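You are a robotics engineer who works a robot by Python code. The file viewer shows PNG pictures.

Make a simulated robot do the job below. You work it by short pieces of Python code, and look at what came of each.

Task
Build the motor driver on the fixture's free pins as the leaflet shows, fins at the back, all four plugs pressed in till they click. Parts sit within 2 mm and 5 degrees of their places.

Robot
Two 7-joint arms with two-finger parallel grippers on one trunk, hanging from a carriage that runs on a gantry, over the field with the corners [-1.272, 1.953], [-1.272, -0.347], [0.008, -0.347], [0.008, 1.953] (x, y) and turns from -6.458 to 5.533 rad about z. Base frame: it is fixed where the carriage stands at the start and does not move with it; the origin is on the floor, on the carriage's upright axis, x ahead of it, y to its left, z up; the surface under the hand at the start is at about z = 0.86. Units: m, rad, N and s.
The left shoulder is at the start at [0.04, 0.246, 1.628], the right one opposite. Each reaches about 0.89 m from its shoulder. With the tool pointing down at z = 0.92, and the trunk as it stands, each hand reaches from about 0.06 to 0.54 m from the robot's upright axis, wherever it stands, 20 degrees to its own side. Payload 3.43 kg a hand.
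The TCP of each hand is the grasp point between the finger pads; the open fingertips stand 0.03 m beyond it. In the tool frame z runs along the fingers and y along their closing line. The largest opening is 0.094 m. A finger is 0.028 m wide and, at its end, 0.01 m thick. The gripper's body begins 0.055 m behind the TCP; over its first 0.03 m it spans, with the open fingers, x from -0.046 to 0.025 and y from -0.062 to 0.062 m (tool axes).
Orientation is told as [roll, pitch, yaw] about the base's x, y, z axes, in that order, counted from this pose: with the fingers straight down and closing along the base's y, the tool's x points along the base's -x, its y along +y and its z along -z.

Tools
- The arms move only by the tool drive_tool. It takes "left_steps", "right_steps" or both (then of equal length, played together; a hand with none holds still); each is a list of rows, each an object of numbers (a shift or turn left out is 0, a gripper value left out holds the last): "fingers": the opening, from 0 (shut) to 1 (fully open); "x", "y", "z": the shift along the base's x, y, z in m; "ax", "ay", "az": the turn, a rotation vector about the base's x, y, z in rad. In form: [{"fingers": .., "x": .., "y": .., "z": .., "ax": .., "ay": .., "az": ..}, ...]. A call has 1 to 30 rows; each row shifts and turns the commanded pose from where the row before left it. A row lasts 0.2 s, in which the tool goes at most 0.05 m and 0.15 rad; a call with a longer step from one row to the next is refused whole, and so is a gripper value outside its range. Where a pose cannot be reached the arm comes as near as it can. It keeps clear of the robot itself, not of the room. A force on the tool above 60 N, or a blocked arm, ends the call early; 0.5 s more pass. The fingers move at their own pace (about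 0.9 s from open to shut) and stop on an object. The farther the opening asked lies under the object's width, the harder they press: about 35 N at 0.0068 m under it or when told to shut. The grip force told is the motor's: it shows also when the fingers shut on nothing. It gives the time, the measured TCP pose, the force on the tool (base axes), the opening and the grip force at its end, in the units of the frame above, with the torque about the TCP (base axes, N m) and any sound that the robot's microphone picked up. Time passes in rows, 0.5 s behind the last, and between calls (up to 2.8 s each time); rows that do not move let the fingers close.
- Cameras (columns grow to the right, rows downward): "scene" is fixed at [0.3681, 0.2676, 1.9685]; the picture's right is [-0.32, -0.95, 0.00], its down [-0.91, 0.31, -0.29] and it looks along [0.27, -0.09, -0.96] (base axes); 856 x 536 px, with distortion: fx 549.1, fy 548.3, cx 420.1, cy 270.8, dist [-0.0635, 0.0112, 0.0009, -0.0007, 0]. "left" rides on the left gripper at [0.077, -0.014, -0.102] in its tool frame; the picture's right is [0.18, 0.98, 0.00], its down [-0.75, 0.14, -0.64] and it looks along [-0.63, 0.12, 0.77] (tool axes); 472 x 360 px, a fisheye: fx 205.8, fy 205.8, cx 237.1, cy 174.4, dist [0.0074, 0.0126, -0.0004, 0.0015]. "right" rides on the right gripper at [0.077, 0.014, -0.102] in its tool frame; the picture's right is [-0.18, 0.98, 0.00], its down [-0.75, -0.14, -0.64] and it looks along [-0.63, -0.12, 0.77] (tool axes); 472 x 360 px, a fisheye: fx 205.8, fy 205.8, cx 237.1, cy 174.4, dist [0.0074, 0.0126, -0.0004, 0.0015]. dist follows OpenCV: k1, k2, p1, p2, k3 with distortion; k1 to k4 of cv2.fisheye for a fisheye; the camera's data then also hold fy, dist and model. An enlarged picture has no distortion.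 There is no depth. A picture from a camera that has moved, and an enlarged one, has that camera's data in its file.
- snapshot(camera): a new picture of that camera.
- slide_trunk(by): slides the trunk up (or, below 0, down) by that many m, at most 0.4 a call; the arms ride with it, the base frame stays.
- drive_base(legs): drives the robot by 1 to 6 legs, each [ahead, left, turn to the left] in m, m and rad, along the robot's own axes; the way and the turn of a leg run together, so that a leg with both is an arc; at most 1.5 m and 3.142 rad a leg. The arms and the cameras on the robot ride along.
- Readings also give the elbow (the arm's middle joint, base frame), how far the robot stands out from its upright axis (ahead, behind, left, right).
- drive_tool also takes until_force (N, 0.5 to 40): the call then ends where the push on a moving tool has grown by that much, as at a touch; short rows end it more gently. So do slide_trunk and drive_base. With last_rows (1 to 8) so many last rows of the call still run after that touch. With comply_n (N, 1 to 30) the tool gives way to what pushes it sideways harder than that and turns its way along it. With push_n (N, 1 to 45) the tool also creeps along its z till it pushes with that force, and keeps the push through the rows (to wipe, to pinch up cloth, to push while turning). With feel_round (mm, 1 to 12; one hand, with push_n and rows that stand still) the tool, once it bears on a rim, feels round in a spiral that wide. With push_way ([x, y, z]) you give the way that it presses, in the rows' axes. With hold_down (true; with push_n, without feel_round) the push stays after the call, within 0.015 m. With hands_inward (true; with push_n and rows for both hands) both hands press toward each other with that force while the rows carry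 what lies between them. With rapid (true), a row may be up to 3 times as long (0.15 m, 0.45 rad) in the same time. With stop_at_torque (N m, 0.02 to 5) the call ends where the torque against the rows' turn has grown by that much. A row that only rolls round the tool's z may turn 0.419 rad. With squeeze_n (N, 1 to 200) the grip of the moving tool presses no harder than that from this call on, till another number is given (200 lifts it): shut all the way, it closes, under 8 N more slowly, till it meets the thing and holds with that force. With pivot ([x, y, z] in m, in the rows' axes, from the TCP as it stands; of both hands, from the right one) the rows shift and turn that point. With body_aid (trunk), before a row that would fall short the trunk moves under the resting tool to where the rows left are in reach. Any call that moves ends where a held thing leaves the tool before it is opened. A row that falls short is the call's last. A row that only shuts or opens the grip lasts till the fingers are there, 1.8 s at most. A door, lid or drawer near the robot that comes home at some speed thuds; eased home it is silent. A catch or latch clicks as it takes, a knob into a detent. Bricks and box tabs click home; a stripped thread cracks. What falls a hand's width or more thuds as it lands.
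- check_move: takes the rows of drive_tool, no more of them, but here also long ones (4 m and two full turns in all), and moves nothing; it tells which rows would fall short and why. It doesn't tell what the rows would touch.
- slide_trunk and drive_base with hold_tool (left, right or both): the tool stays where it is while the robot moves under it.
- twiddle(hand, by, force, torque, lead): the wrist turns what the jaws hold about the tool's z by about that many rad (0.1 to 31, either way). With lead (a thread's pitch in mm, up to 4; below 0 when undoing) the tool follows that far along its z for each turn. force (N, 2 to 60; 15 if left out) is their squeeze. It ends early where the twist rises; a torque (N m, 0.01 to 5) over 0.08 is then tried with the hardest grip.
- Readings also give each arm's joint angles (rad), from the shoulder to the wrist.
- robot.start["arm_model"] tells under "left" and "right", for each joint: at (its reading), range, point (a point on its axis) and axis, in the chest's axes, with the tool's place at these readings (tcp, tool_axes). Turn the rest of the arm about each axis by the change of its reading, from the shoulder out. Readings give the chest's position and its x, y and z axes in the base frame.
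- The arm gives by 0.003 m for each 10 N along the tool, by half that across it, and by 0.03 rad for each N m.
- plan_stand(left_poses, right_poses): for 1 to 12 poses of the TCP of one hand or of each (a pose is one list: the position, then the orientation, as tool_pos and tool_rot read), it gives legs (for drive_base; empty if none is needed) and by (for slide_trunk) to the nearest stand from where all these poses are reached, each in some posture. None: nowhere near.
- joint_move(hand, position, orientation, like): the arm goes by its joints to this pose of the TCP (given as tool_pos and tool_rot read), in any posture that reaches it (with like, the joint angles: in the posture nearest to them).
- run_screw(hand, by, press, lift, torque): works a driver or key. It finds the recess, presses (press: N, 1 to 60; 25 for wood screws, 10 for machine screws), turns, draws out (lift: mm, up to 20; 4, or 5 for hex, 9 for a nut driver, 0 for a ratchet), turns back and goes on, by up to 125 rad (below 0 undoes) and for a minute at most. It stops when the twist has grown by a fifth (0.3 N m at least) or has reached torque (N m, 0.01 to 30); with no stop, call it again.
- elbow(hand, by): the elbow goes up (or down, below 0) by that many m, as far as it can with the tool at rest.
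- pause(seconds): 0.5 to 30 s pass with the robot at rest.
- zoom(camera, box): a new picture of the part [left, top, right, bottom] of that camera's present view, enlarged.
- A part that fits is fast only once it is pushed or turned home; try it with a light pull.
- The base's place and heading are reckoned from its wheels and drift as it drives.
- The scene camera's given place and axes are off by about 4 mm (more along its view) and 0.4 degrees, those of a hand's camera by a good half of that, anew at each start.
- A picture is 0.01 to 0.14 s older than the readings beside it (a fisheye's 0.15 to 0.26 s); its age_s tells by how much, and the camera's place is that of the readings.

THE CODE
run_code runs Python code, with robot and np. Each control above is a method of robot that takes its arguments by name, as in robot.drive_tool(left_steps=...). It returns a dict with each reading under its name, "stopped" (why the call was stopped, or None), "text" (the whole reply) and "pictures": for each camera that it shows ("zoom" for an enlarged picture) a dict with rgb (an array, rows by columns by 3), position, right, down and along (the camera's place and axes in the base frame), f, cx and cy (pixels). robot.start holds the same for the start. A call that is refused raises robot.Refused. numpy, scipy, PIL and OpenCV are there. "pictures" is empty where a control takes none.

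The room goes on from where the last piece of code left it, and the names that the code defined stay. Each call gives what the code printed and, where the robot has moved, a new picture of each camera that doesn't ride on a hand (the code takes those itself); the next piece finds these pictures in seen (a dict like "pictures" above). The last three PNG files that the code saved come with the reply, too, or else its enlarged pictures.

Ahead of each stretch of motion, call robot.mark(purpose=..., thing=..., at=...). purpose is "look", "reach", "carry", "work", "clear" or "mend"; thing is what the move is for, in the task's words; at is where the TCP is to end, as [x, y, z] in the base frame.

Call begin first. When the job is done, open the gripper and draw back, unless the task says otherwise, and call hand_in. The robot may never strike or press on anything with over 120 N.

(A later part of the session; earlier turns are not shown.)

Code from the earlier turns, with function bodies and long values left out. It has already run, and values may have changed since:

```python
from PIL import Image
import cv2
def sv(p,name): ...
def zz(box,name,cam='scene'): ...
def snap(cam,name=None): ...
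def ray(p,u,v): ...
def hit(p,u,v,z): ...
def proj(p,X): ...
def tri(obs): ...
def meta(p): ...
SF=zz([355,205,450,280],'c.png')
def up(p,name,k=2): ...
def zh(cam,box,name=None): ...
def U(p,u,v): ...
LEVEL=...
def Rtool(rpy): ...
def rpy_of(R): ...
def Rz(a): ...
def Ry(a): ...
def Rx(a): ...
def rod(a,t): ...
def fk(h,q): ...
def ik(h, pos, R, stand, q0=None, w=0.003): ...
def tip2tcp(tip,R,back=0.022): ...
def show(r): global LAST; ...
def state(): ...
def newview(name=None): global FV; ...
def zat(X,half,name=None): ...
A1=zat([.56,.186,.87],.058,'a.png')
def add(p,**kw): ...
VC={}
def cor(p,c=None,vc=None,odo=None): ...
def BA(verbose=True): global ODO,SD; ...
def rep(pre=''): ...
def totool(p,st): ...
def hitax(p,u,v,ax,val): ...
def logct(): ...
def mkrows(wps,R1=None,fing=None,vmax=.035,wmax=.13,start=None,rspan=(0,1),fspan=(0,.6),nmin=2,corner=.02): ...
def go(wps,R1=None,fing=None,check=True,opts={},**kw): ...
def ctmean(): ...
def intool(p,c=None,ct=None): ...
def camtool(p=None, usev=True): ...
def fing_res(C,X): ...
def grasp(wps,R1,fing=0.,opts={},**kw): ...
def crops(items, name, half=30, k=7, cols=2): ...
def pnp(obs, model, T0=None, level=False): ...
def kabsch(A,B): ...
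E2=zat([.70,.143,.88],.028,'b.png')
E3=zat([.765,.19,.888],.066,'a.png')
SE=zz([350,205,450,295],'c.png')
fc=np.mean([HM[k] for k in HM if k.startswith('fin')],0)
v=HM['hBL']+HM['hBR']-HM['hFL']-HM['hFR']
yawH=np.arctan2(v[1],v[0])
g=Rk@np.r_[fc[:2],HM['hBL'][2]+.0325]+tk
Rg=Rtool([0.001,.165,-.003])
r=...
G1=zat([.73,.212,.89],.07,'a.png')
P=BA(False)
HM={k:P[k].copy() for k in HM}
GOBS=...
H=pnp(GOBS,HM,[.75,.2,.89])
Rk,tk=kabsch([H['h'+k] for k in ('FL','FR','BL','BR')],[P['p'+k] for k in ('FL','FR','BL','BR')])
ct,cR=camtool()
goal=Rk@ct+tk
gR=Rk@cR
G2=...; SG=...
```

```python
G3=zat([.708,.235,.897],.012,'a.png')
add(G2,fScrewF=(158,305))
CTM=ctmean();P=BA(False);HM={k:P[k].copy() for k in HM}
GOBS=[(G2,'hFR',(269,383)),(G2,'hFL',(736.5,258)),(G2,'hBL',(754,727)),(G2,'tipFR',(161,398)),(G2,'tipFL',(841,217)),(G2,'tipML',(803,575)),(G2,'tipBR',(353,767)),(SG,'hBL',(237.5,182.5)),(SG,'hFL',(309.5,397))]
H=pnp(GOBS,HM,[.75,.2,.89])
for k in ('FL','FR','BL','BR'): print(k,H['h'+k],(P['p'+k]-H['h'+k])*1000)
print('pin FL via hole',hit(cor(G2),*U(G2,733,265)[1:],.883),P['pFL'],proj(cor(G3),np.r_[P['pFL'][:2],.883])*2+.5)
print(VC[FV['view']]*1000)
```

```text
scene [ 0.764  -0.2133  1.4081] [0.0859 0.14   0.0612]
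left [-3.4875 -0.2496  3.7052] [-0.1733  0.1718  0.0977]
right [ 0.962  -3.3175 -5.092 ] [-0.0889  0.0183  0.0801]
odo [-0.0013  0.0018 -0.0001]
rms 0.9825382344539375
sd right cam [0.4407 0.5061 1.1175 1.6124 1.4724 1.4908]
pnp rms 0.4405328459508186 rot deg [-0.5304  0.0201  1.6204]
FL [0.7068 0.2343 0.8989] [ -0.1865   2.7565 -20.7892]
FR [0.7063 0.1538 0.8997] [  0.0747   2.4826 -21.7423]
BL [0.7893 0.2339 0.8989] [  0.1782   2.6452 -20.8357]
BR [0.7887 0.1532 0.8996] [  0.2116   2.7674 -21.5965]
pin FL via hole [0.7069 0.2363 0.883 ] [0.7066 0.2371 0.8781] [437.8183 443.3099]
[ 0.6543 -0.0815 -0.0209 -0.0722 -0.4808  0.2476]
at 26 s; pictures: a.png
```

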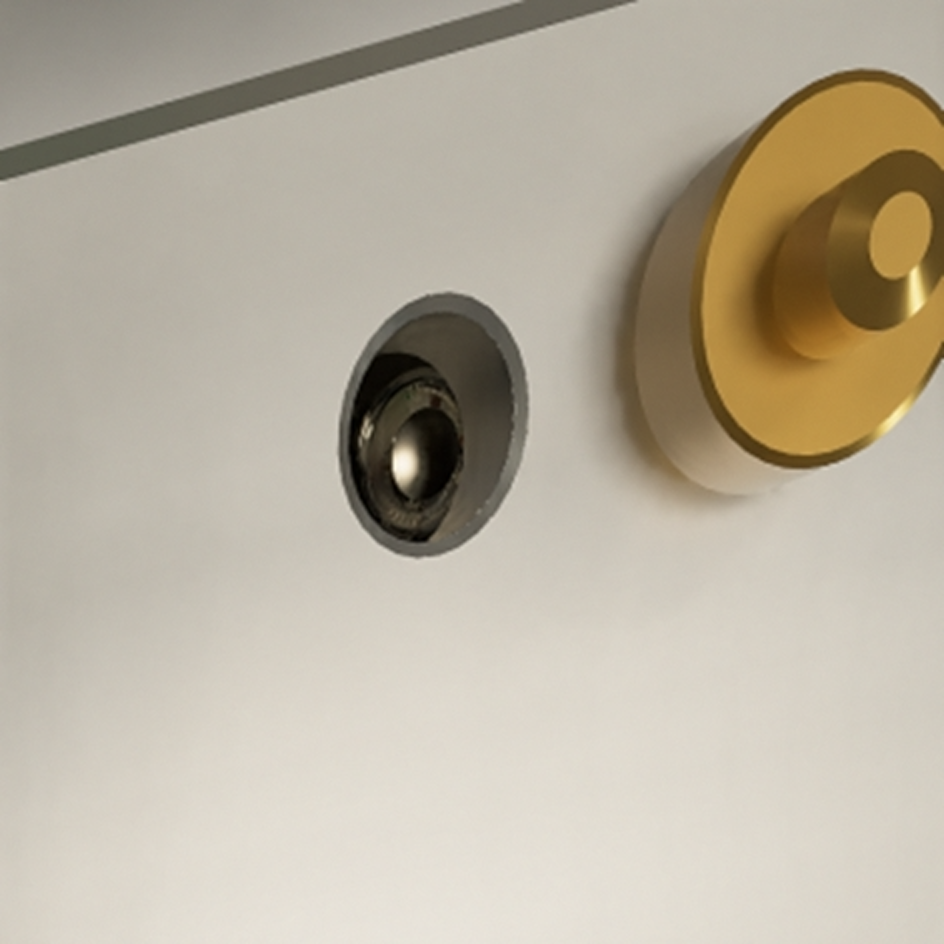

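```python
robot.mark(purpose='carry',thing='finned heat sink plate',at=[0.794,0.1966,0.92])
rows=[{'x':.00005,'y':.00105,'z':-.001,'ax':.003}]*2+[{'z':-.002}]*9
r=robot.drive_tool(right_steps=rows,until_force=5);show(r);print(r['text'][-250:])
newview();logct();print(camtool()[0],rpy_of(camtool()[1]))
G4=zat([.74,.19,.89],.07,'a.png');G5=zat([.708,.237,.888],.012,'c.png');SG2=zz([350,200,450,290],'b.png');SG2['cam']='scene'
```

```text
stopped stopped in row 10 (right hand): the force on the tool changed by as much as was asked; the commanded pose now lies on the row's line, as far along as the tool got t 28.7
  right_tool_pos [0.795, 0.197, 0.9212]
  right_tool_rot [0.0, 0.001, -0.008]
  right_ft_force [-0.2, -0.3, -2.0]
  right_wrist_torque [0.06, -0.04, 0.0]
  right_gripper_width 0.0446
  right_grasp_force 34.5
  right_joint angles [0.428, 0.497, 0.871, 0.721, 0.173, -1.361, 0.169]
  chest position [0.0037, 0.0402, 1.4681]
est axes: [[0.2707, 0.9627, -0.0001], [-0.9627, 0.2707, 0.0002], [0.0002, 0.0001, 1.0]]
stopped in row 10 (right hand): the force on the tool changed by as much as was asked; the commanded pose now lies on the row's line, as far along as the tool got
[0.7938 0.1963 0.9213] [-0.0009 -0.0005 -0.0102]
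at 29 s; pictures: scene, a.png, c.png, b.png
```

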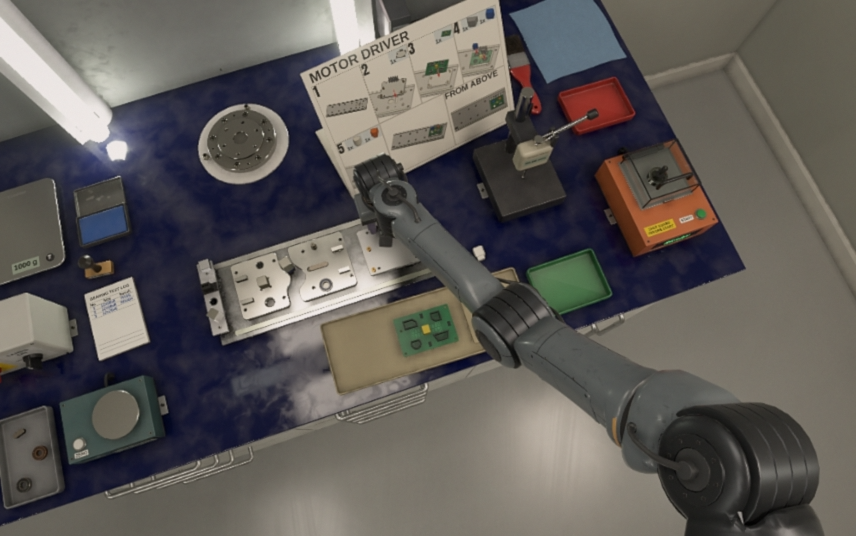

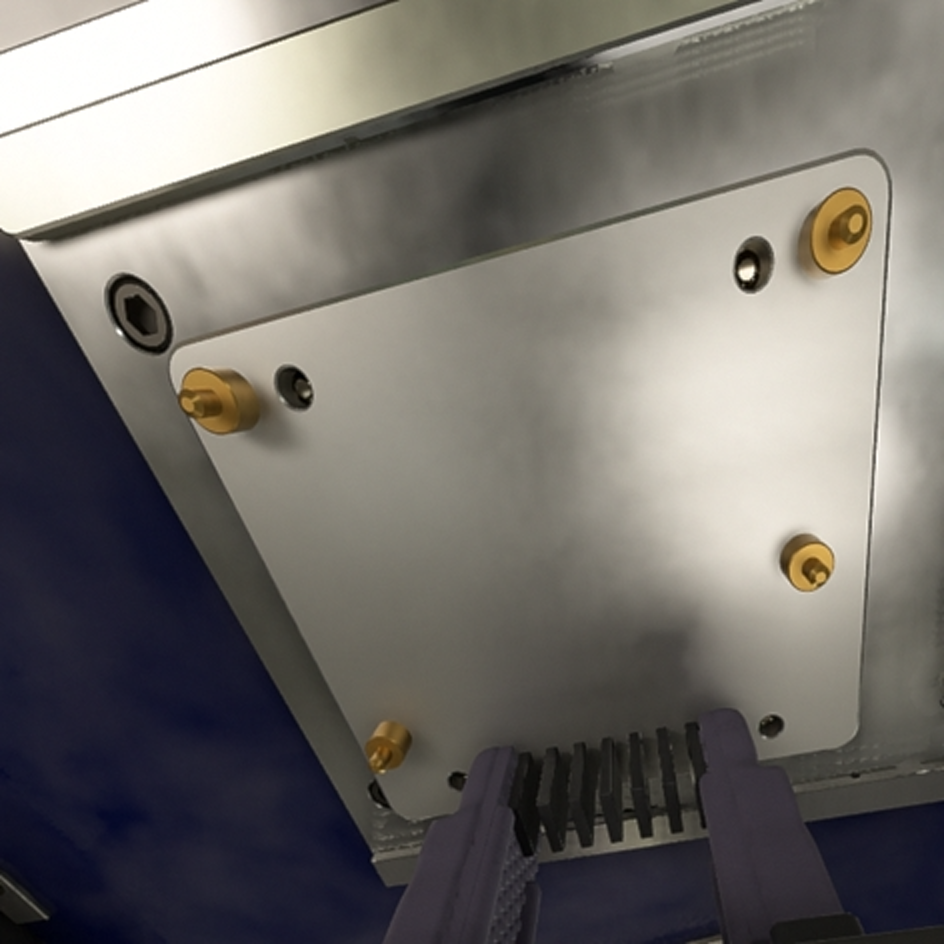

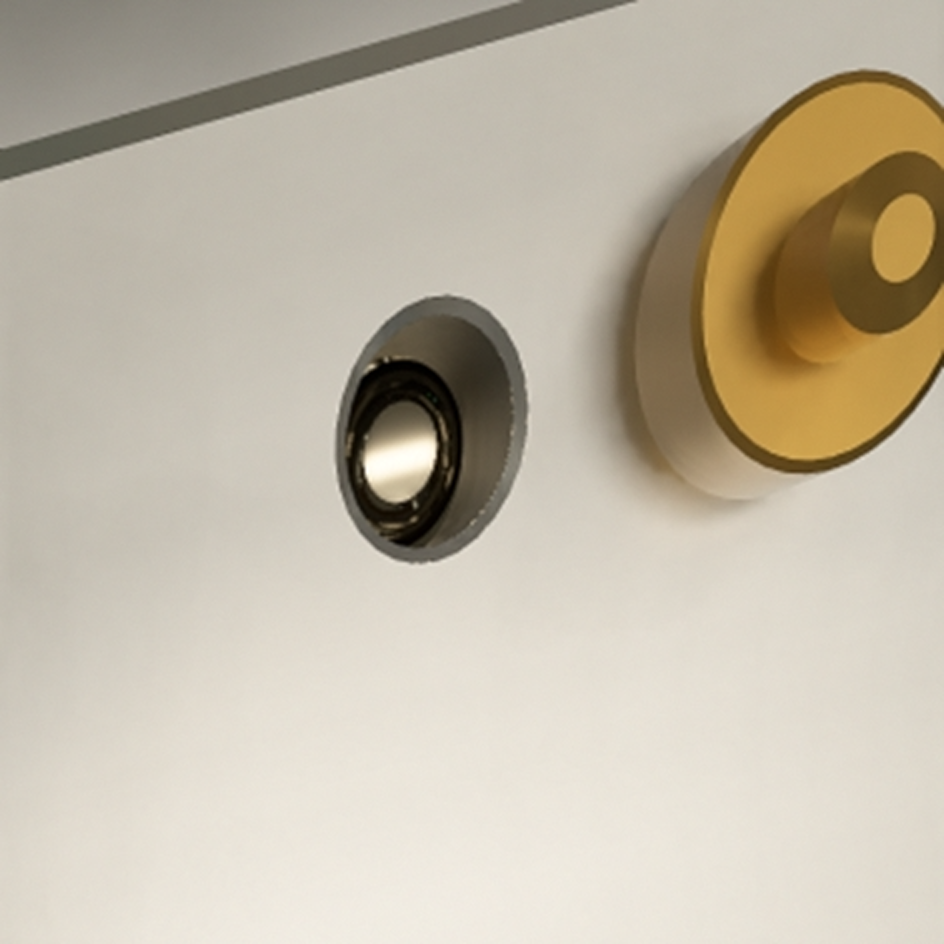

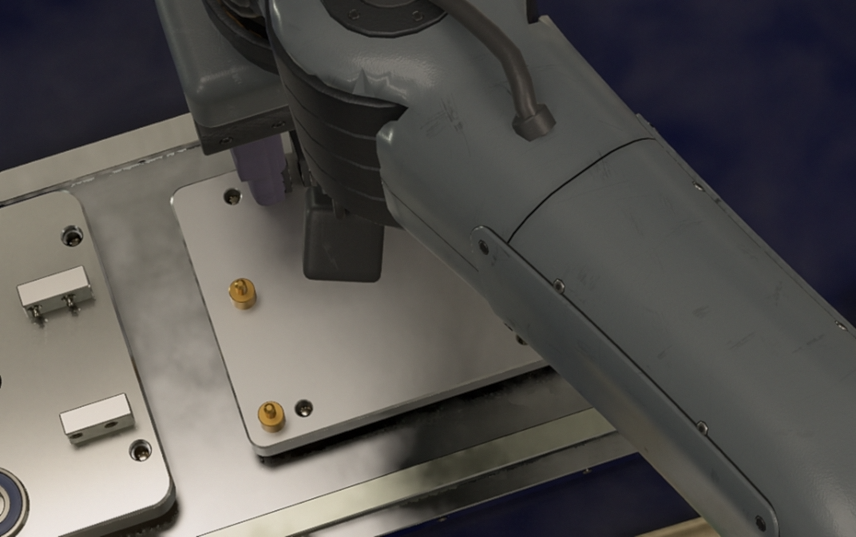

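```python
add(G4,fScrewF=(139,313))
add(A1,cubeBR=(443,612),cubeBL=(544,634),cubeFR=(461,503),cubeFL=(566,526))
CTM=ctmean();P=BA(False);rep('cube');rep('s');rep('b')
cc=np.mean([P[k] for k in P if k.startswith('cube')],0);v=P['bFL']-P['bFR'];yawB=np.arctan2(v[1],v[0])-np.pi/2;print(cc,np.degrees(yawB))
robot.mark(purpose='clear',thing='finned heat sink plate',at=[0.79,0.1965,0.965])
r=robot.drive_tool(right_steps=[{'fingers':.60}]);show(r)
robot.mark(purpose='reach',thing='green board',at=[float(cc[0]),float(cc[1]),0.914])
p0,_=state()
go([[p0[0],p0[1],.968],[cc[0],cc[1],.958],[cc[0],cc[1],.938]],Rtool([0,0,yawB]),.32,fspan=(.35,1),rspan=(.3,1),vmax=.035,corner=.018)
newview('c.png');logct();print(camtool()[0],rpy_of(camtool()[1]))
I1=zat([.555,.187,.878],.06,'a.png');SI=zz([355,205,450,280],'b.png');SI['cam']='scene'
```

```text
scene [ 0.4853 -0.1679  1.6529] [0.0875 0.1504 0.0755]
left [-3.5358 -0.1704  3.942 ] [-0.1815  0.1624  0.1058]
right [ 1.0835 -3.272  -4.9781] [-0.0917  0.0056  0.0909]
odo [-0.0014  0.0019 -0.0001]
rms 0.9810586971567928
sd right cam [0.4381 0.5044 1.1102 1.6052 1.446  1.4755]
cubeBR [0.5634 0.1805 0.8882] [0.21 0.04 0.24]
cubeBL [0.5642 0.194  0.8879] [0.24 0.19 0.3 ]
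cubeFL [0.5483 0.1946 0.8876] [0.29 0.13 0.35]
cubeFR [0.5477 0.1811 0.888 ] [0.2  0.11 0.22]
sgBR [0.5411 0.1449 0.8823] [0.14 0.17 0.1  0.05 0.1 ]
sgBL [0.5422 0.1774 0.8825] [0.1  0.12 0.06 0.07 0.02]
soBL [0.5859 0.1692 0.8826] [0.31 0.3  0.26 0.25 0.29]
sbBL [0.5869 0.227  0.8826] [0.34 0.12 0.16 0.18]
sbFL [0.5698 0.2282 0.8823] [0.6  0.46 0.26]
swBR [0.5429 0.2064 0.8824] [0.26 0.11 0.22 0.2 ]
swBL [0.5436 0.2232 0.8825] [0.2  0.14 0.1  0.04]
bBR [0.589  0.1345 0.8734] [0.11 0.08 0.07 0.18 0.13]
bFR [0.5212 0.1369 0.8734] [0.09 0.05 0.11 0.09 0.16]
bFL [0.5248 0.2403 0.8735] [0.2  0.21 0.24 0.04 0.17]
bML [0.5705 0.2348 0.8736] [0.16 0.21 0.18 0.16 0.08 0.06]
blFL [0.5117 0.0312 0.8901] [0.71 0.42 0.32]
blBL [0.5275 0.0302 0.8901] [0.16 0.04 0.18]
blFR [0.5109 0.0052 0.8906] [0.25 0.13 0.16]
[0.5559 0.1875 0.8879] -2.0307237982334745
stopped None t 29.7
  right_tool_pos [0.7952, 0.1974, 0.9204]
  right_tool_rot [0.0, -0.005, -0.014]
  right_ft_force [-0.1, -0.2, 0.7]
  right_wrist_torque [-0.02, -0.03, 0.01]
  right_gripper_width 0.0567
  right_grasp_force 0.1
  right_joint angles [0.424, 0.492, 0.867, 0.731, 0.178, -1.36, 0.173]
  chest position [0.0038, 0.0403, 1.4682]
stopped None t 32.5
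  right_tool_pos [0.5543, 0.1868, 0.9384]
  right_tool_rot [-0.001, -0.001, -0.032]
  right_ft_force [0.5, 0.5, -0.6]
  right_wrist_torque [0.02, -0.01, -0.01]
  right_gripper_width 0.0296
  right_grasp_force 0.2
  right_joint angles [-0.113, -0.045, 0.658, 1.773, 0.37, -1.66, 0.302]
  chest position [0.0038, 0.0402, 1.4682]
[0.5548 0.1871 0.9374] [-0.0002 -0.0036 -0.0312]
at 33 s; pictures: scene, c.png, a.png, b.png
```

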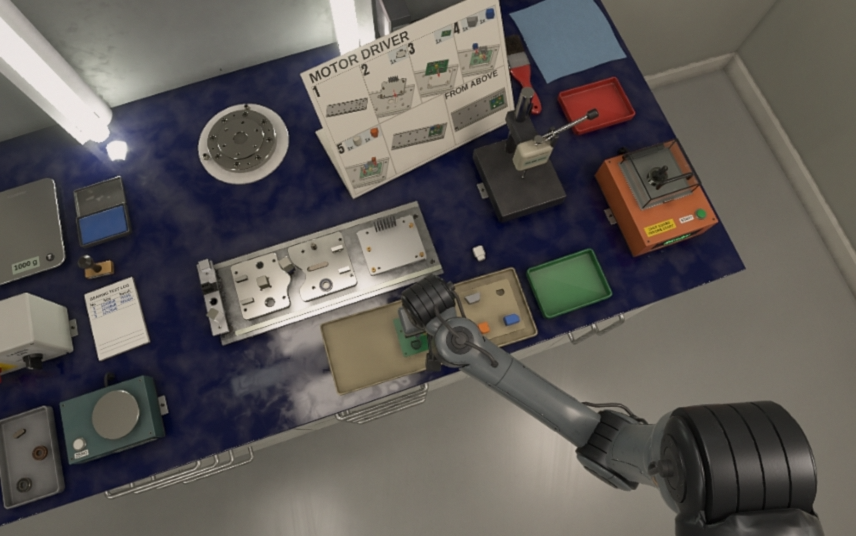

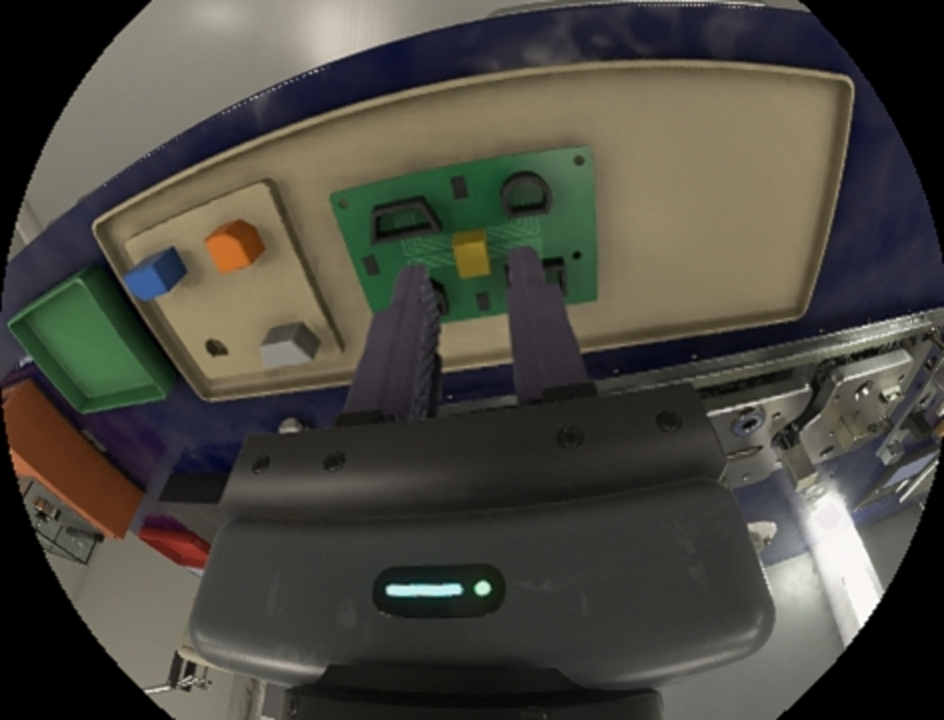

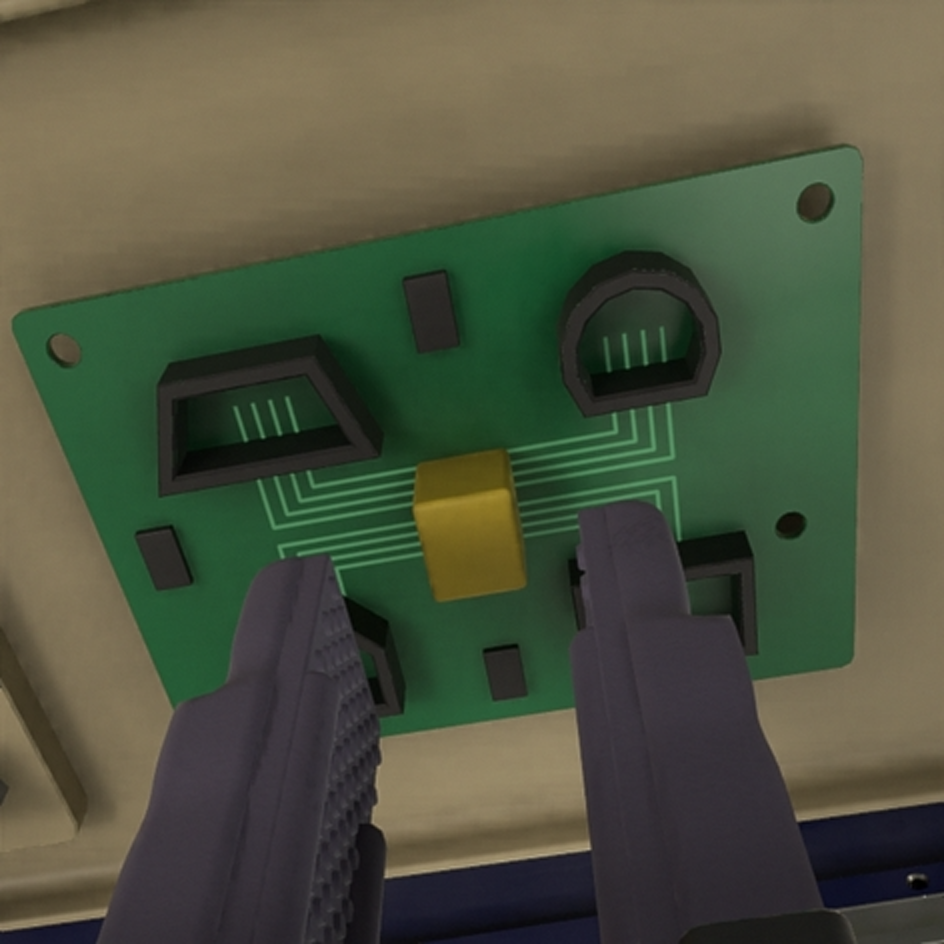

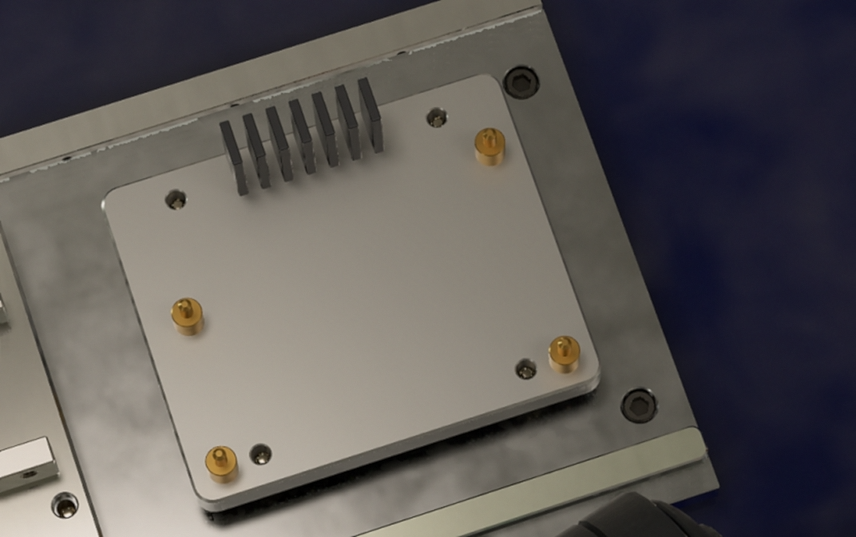

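```python
add(I1,bFR=(64.5,350),bFL=(815,202),bML=(791,525),sgBR=(160,497),sgBL=(378,458),swBR=(585,417),swBL=(708,398),sbBL=(758,652),soBL=(403,713),cubeBR=(436,602),cubeBL=(525,589),cubeFR=(415,503),cubeFL=(513,487))
I2=zat([.55,.045,.885],.05,'b.png')
CTM=ctmean();P=BA(False);rep('cube');rep('s');rep('b');print(camtool()[0])
def ortho(p,c,z,half,name=None,yaw=0,ppm=8,grid=.01):
    # top view: up = +x, left = +y
    n=int(2*half*1000*ppm);a=(np.arange(n)-n/2)/ppm/1000;uu,vv=np.meshgrid(a,a)
    X=np.stack([-vv,-uu,0*uu],-1)@Rz(yaw).T+[c[0],c[1],z];m=proj(cor(p),X).astype(np.float32)
    im=cv2.remap(p['rgb'],m[...,0],m[...,1],cv2.INTER_CUBIC);im=(255*(im/255.)**.6).astype(np.uint8).copy()
    if grid:
        for gx in np.arange(-int(half/grid),int(half/grid)+1):
            for gy in np.arange(-int(half/grid),int(half/grid)+1):
                cv2.drawMarker(im,(int(round(n/2+gx*grid*1000*ppm)),int(round(n/2+gy*grid*1000*ppm))),(255,0,0),cv2.MARKER_CROSS,12 if gx==gy==0 else 5,1)
    if name: Image.fromarray(im).save(name)
    return im
cc=np.mean([P[k] for k in P if k.startswith('cube')],0);v=P['bFL']-P['bFR'];yawB=np.arctan2(v[1],v[0])-np.pi/2;print(cc,np.degrees(yawB))
zr=np.mean([P[k][2] for k in LEVEL[-1]]);print(zr)
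ortho(A1,cc,zr,.048,'a.png',yawB,ppm=10);
```

```text
scene [1.1609 0.3088 0.2881] [0.1051 0.1271 0.0633]
left [-2.842  -0.0459  3.4907] [-0.1909  0.1877  0.1179]
right [ 0.9824 -3.3629 -5.2641] [-0.1318  0.0525  0.1105]
odo [-0.0017  0.0012 -0.    ]
rms 0.9970826653085268
sd right cam [0.436  0.5054 1.1036 1.6093 1.4118 1.4413]
cubeBR [0.5632 0.1802 0.8878] [0.24 0.04 0.23 0.06]
cubeBL [0.5639 0.1937 0.8877] [0.22 0.21 0.32 0.18]
cubeFL [0.5481 0.1946 0.8869] [0.22 0.13 0.42 0.21]
cubeFR [0.5474 0.181  0.8874] [0.18 0.1  0.26 0.11]
sgBR [0.5408 0.1446 0.8819] [0.17 0.13 0.12 0.06 0.08 0.13]
sgBL [0.5419 0.1771 0.8821] [0.18 0.09 0.13 0.02 0.06 0.28]
soBL [0.5856 0.169  0.8821] [0.25 0.35 0.31 0.31 0.24 0.29]
sbBL [0.5866 0.2269 0.8821] [0.29 0.09 0.24 0.33 0.4 ]
sbFL [0.5695 0.2281 0.8819] [0.59 0.46 0.27]
swBR [0.5426 0.2062 0.882 ] [0.25 0.11 0.23 0.19 0.06]
swBL [0.5433 0.223  0.8821] [0.24 0.1  0.08 0.06 0.17]
bBR [0.5888 0.1342 0.873 ] [0.11 0.07 0.08 0.16 0.14]
bFR [0.5209 0.1366 0.873 ] [0.08 0.06 0.12 0.07 0.18 0.09]
bFL [0.5245 0.2402 0.8731] [0.27 0.15 0.26 0.02 0.19 0.18]
bML [0.5703 0.2347 0.8732] [0.19 0.18 0.2  0.19 0.04 0.05 0.15]
blFL [0.5114 0.0307 0.8896] [0.71 0.42 0.33]
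blBL [0.5273 0.0298 0.8896] [0.17 0.03 0.18]
blFR [0.5106 0.0047 0.8902] [0.24 0.12 0.16]
[0.5553 0.1875 0.9396]
[0.5556 0.1874 0.8874] -1.9868322158719518
0.8820254577131841
at 33 s; pictures: b.png, a.png
```

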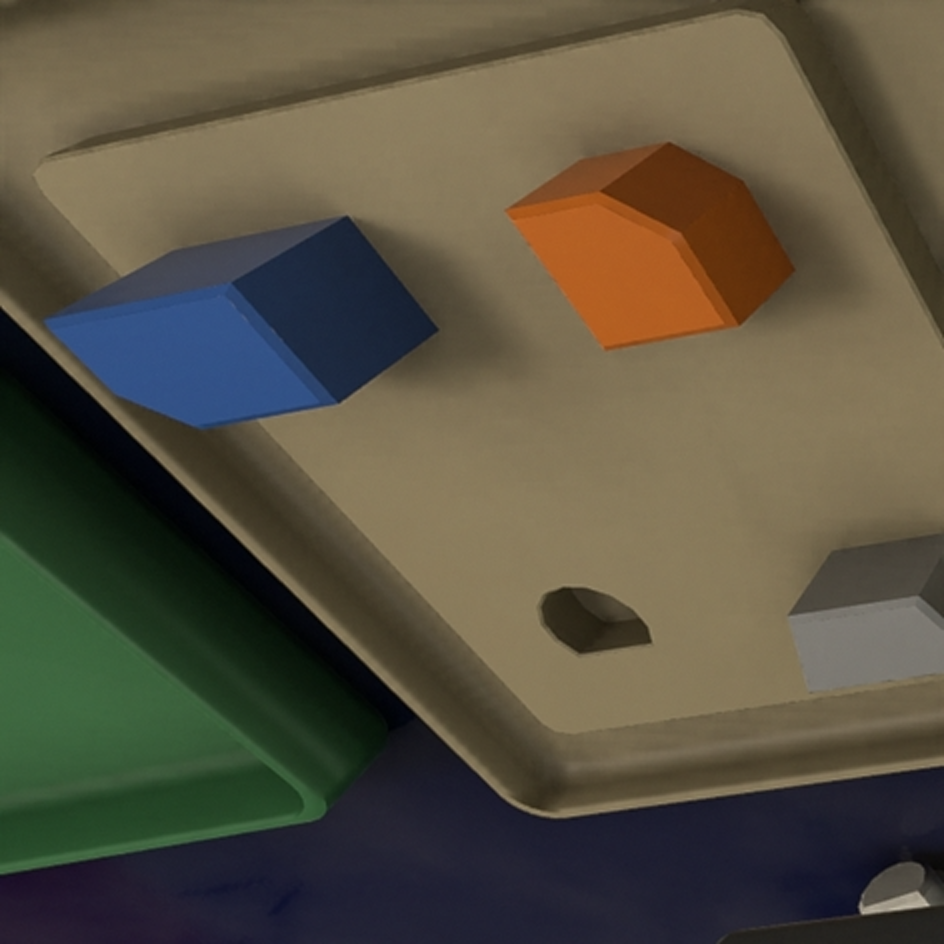

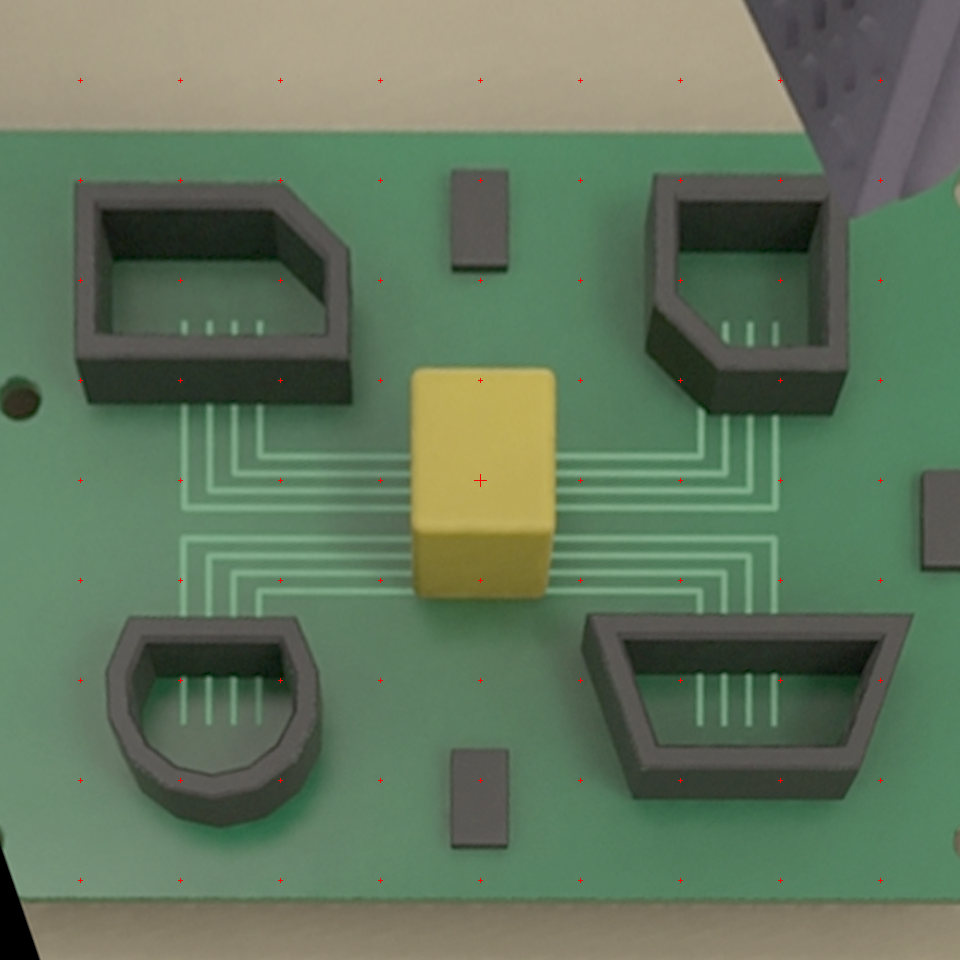

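```python
BM={k:P[k].copy() for k in P if k in('bBR','bFR','bFL','bML') or k[0]=='s'}
def b2w(u,v,z=None): return np.r_[cc[:2],0]+Rz(yawB)@np.array([(480-v)/1e4,(480-u)/1e4,zr if z is None else z])
SOCK={'blue':[(101,209),(274,209),(324,260),(325,335),(101,335)],'orange':[(679,200),(823,200),(823,346),(730,346),(679,294)],'grey':[(622,640),(878,640),(843,746),(658,746)],'white':[(146,643),(280,643),(213,775)]}
for k,uv in {'cblue':(213,272),'corange':(751,273),'cwhite':(213.5,694),'cgrey':(750,693)}.items(): BM[k]=b2w(*uv)
for k,l in SOCK.items():
    for i,uv in enumerate(l): BM['i'+k+str(i)]=b2w(*uv)
robot.mark(purpose='reach',thing='green board',at=[float(cc[0]),float(cc[1]),0.912])
r=go([[cc[0]-.0003,cc[1]-.0002,.9128]],Rtool([0,0,yawB]),start=camtool(),vmax=.005,opts={'until_force':3})
newview('c.png');logct();J1=zat([.555,.187,.878],.06,'a.png');J2=zat([.55,.187,.882],.022,'b.png')
```

```text
stopped stopped in row 8 (right hand): the force on the tool changed by as much as was asked; the commanded pose now lies on the row's line, as far along as the tool got t 34.8
  right_tool_pos [0.5559, 0.1861, 0.9136]
  right_tool_rot [0.0, -0.002, -0.041]
  right_ft_force [1.1, 0.1, 0.4]
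  right_wrist_torque [0.01, 0.03, -0.01]
  right_gripper_width 0.0296
  right_grasp_force 0.2
  right_joint angles [-0.094, -0.065, 0.682, 1.705, 0.367, -1.592, 0.286]
  chest position [0.0038, 0.0402, 1.4682]
at 35 s; pictures: scene, c.png, a.png, b.png
```

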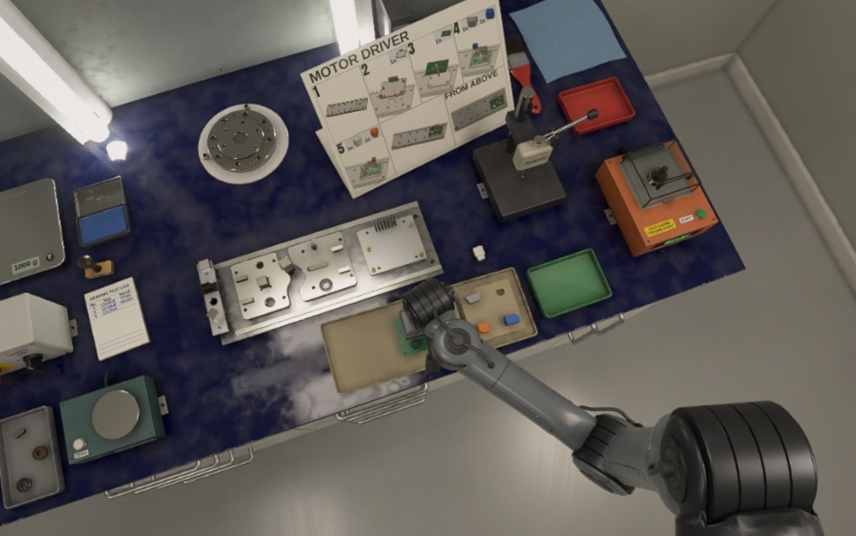

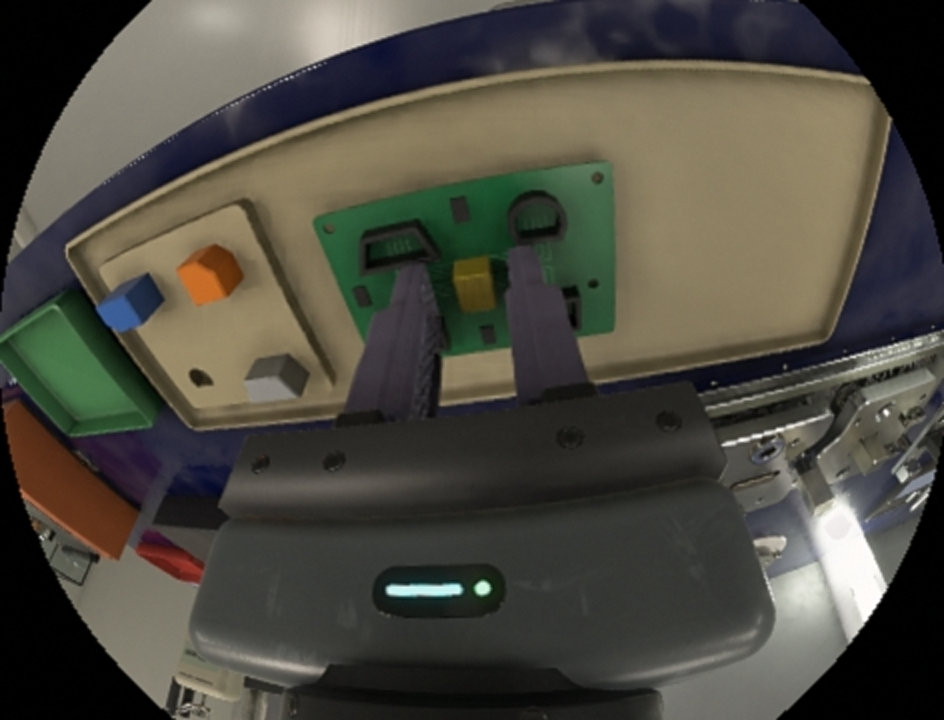

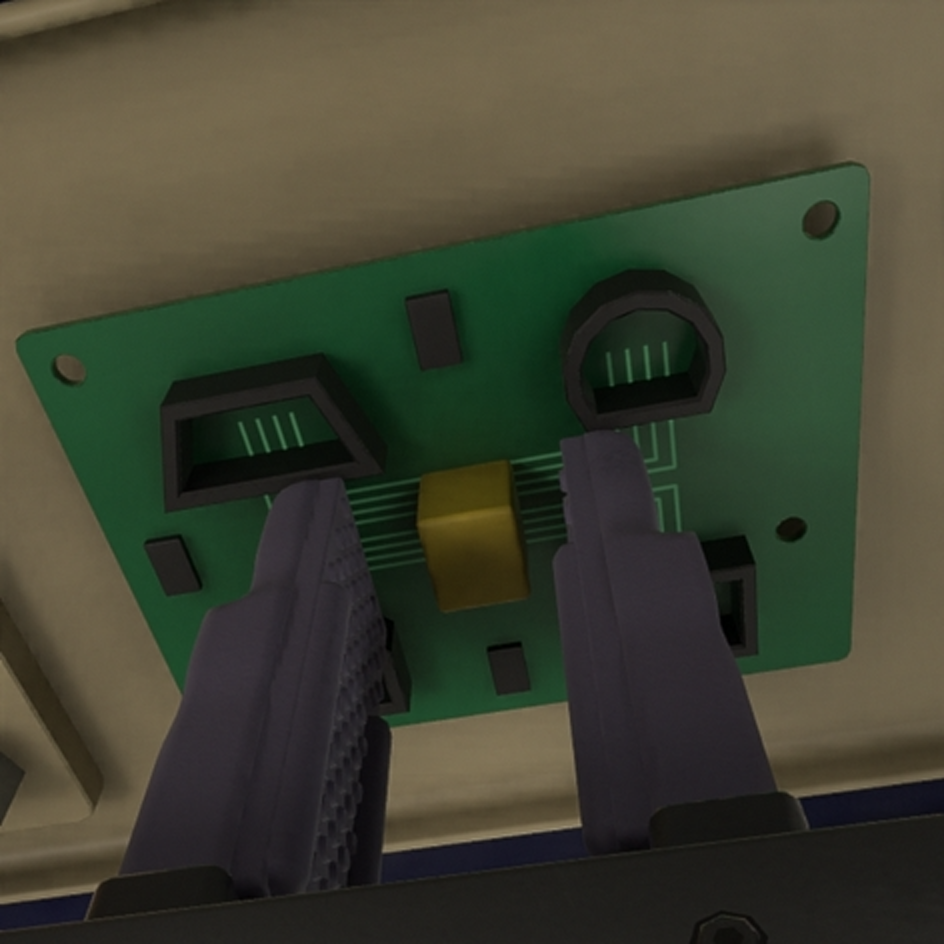

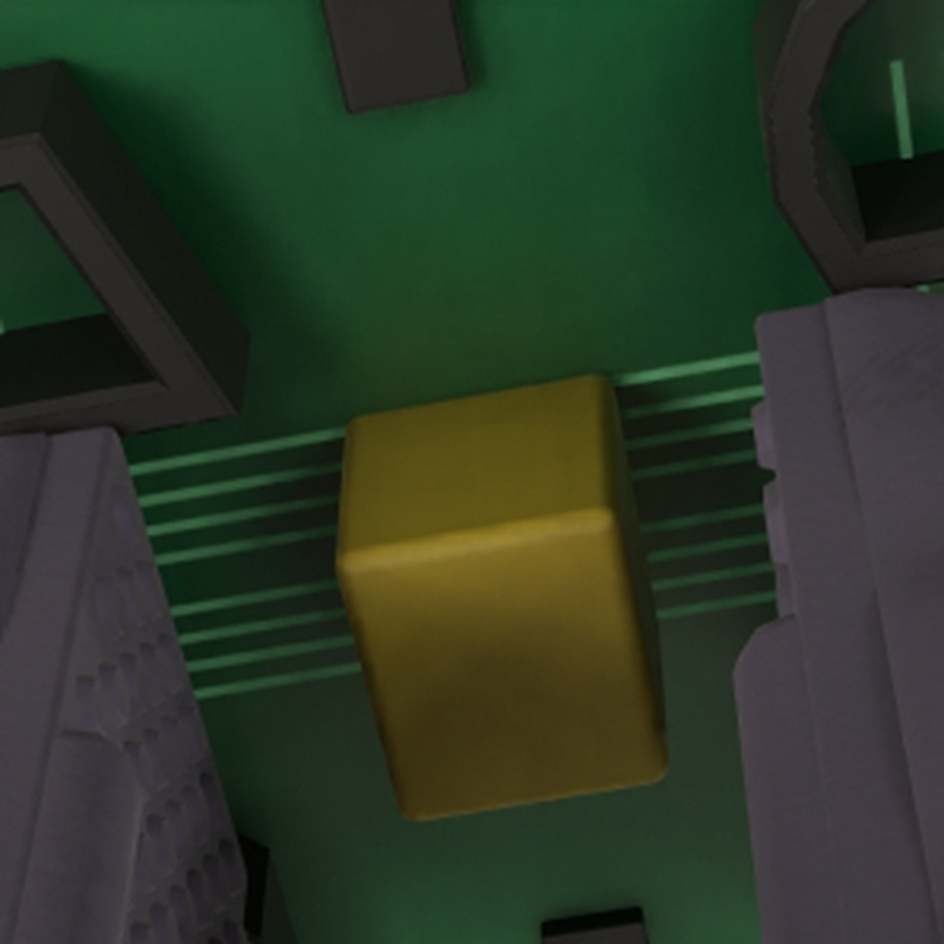

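```python
add(J1,bFR=(68.5,369),bFL=(821,219),bML=(791.5,529),sgBR=(167,512),sgBL=(381,475),swBR=(589,431),swBL=(713,411),sbBL=(758,653),soBL=(408,711))
r=robot.drive_tool(right_steps=[{'fingers':0}]);show(r)
CTM=ctmean();P=BA(True);HM={k:P[k].copy() for k in HM}
Rk,tk=kabsch([BM[k] for k in BM if k in P],[P[k] for k in BM if k in P]);BM={k:(P[k].copy() if k in P else Rk@v+tk) for k,v in BM.items()}
print('touch at',camtool()[0],'rim',np.mean([P[k][2] for k in LEVEL[-1]]))
def HSfit(ztop):
    A=[];B=[]
    for k,uv in dict(hBL=(176,199.5),hBR=(437,117.5),hFL=(260.5,454),hFR=(526,369),tipBR=(488.5,132),tipFR=(564,342),tipML=(184.5,303),tipFL=(219,454)).items():
        A.append(HM[k]);B.append(hit(cor(SI),*uv,ztop+HM[k][2]-HM['hBL'][2]))
    Rk,tk=kabsch(A,B);return {k:Rk@v+tk for k,v in HM.items()}
HS=HSfit(P['pFL'][2]+.0095)
for k in ('FL','FR','BL','BR'): print(k,(P['p'+k]-HS['h'+k])*1000)
newview();logct();K1=zat([.555,.187,.878],.06,'a.png')
Rk,tk=kabsch([BM['b'+k] for k in ('FL','FR','ML','BR')],[HS['tip'+k] for k in ('FL','FR','ML','BR')])
ct,cR=state();print(Rk@ct+tk,rpy_of(Rk@cR))
```

```text
stopped None t 35.8
  right_tool_pos [0.5554, 0.1862, 0.9136]
  right_tool_rot [0.0, -0.002, -0.041]
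  right_ft_force [0.0, -0.9, -0.2]
  right_wrist_torque [-0.02, -0.01, 0.0]
  right_gripper_width 0.013
  right_grasp_force 35.0
  right_joint angles [-0.094, -0.065, 0.682, 1.705, 0.367, -1.592, 0.288]
  chest position [0.0038, 0.0402, 1.4682]
scene [ 0.7318 -0.2167  0.9719] [0.0835 0.1472 0.028 ]
left [-3.2142 -0.2151  3.4808] [-0.1719  0.1823  0.0919]
right [ 0.9351 -3.3316 -5.217 ] [-0.1084  0.0508  0.0757]
odo [-0.0013  0.0013  0.0001]
view -1 [ 0.06 -0.07 -0.07  0.24 -0.14  0.04]
view 0 [-0.07  0.08 -0.41 -0.48  0.5   0.07]
view 1 [ 0.13 -0.22  1.41  0.98 -1.82 -0.6 ]
view 2 [-1.69 -0.2  -0.11 -0.09  0.43 -0.4 ]
view 3 [ 0.17  0.57 -0.21  0.21  0.19  0.51]
view 4 [-0.88 -0.43 -0.28 -0.19  2.73  0.02]
view 6 [-0.28 -0.1   0.58 -0.34  0.23 -0.03]
view 8 [ 0.32  0.06 -0.01  0.06 -0.31  0.22]
view 9 [ 0.57 -0.13  0.01 -0.14 -0.44  0.24]
view 10 [ 0.27  0.09 -0.09  0.14 -0.26  0.12]
view 11 [ 0.5   0.44  2.48  0.48 -1.03 -0.17]
view 12 [-0.34  0.05 -0.89  0.17  0.47 -0.11]
rms 1.0006923317301422
sd right cam [0.4315 0.5035 1.0925 1.5728 1.3491 1.3429]
kabsch res mm [0.06 0.05 0.05 0.03 0.07 0.07 0.04 0.05 0.04 0.04 0.03] rot deg [-0.0134  0.011   0.0313]
touch at [0.555  0.1863 0.9141] rim 0.8824097245388123
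kabsch res mm [0.07 0.1  0.18 0.24 0.34 0.04 0.38 0.39] rot deg [-0.0106  0.0346  1.7074]
FL [-0.3789 -0.0741 -9.4472]
FR [-0.2296 -0.3369 -9.6776]
BL [-0.0305 -0.3104 -9.454 ]
BR [-0.0991 -0.1628 -9.4894]
kabsch res mm [0.09 0.05 0.07 0.07] rot deg [-0.1514  0.0014  1.7592]
[0.7386 0.1958 0.9428] [-0.0026 -0.002  -0.0103]
at 36 s; pictures: scene, a.png
```

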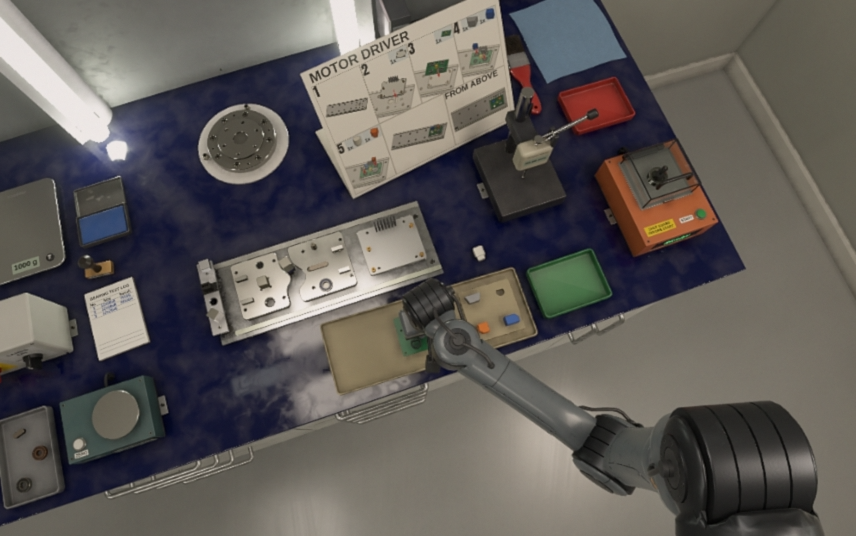

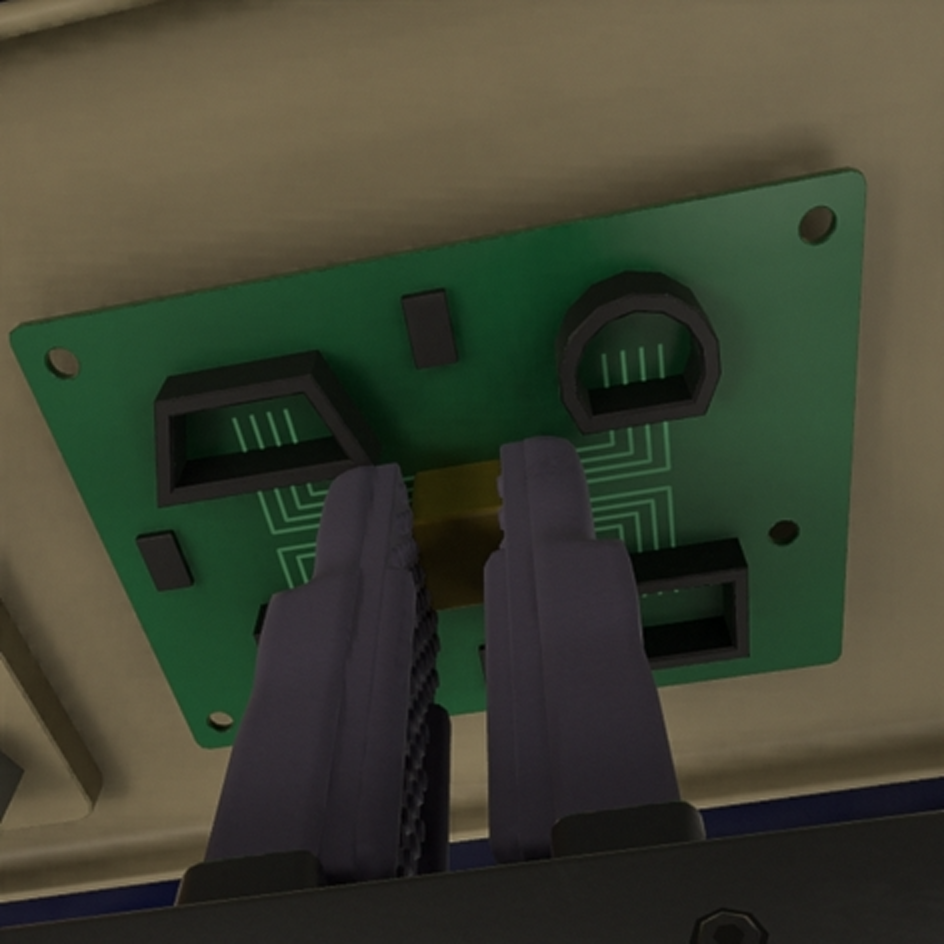

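```python
robot.mark(purpose='carry',thing='green board',at=[0.7386,0.1965,0.938])
p0,_=state()
go([[p0[0],p0[1],.972],[.7386,.1965,.968]],Rtool([0,-.002,-.004]),rspan=(.3,1),vmax=.025,corner=.03)
newview('c.png');logct();print(camtool()[0],rpy_of(camtool()[1]))
K2=zat([.73,.194,.915],.066,'a.png');SK=zz([350,200,450,290],'b.png');SK['cam']='scene'
```

```text
stopped None t 38.8
  right_tool_pos [0.7388, 0.1971, 0.9678]
  right_tool_rot [-0.004, 0.004, -0.006]
  right_ft_force [-0.5, -0.1, -1.2]
  right_wrist_torque [0.01, -0.05, 0.0]
  right_gripper_width 0.013
  right_grasp_force 35.4
  right_joint angles [0.251, 0.318, 0.838, 1.229, 0.262, -1.637, 0.159]
  chest position [0.0037, 0.0402, 1.4682]
[0.7373 0.1965 0.9688] [-0.0049  0.0041 -0.0048]
at 39 s; pictures: scene, c.png, a.png, b.png
```

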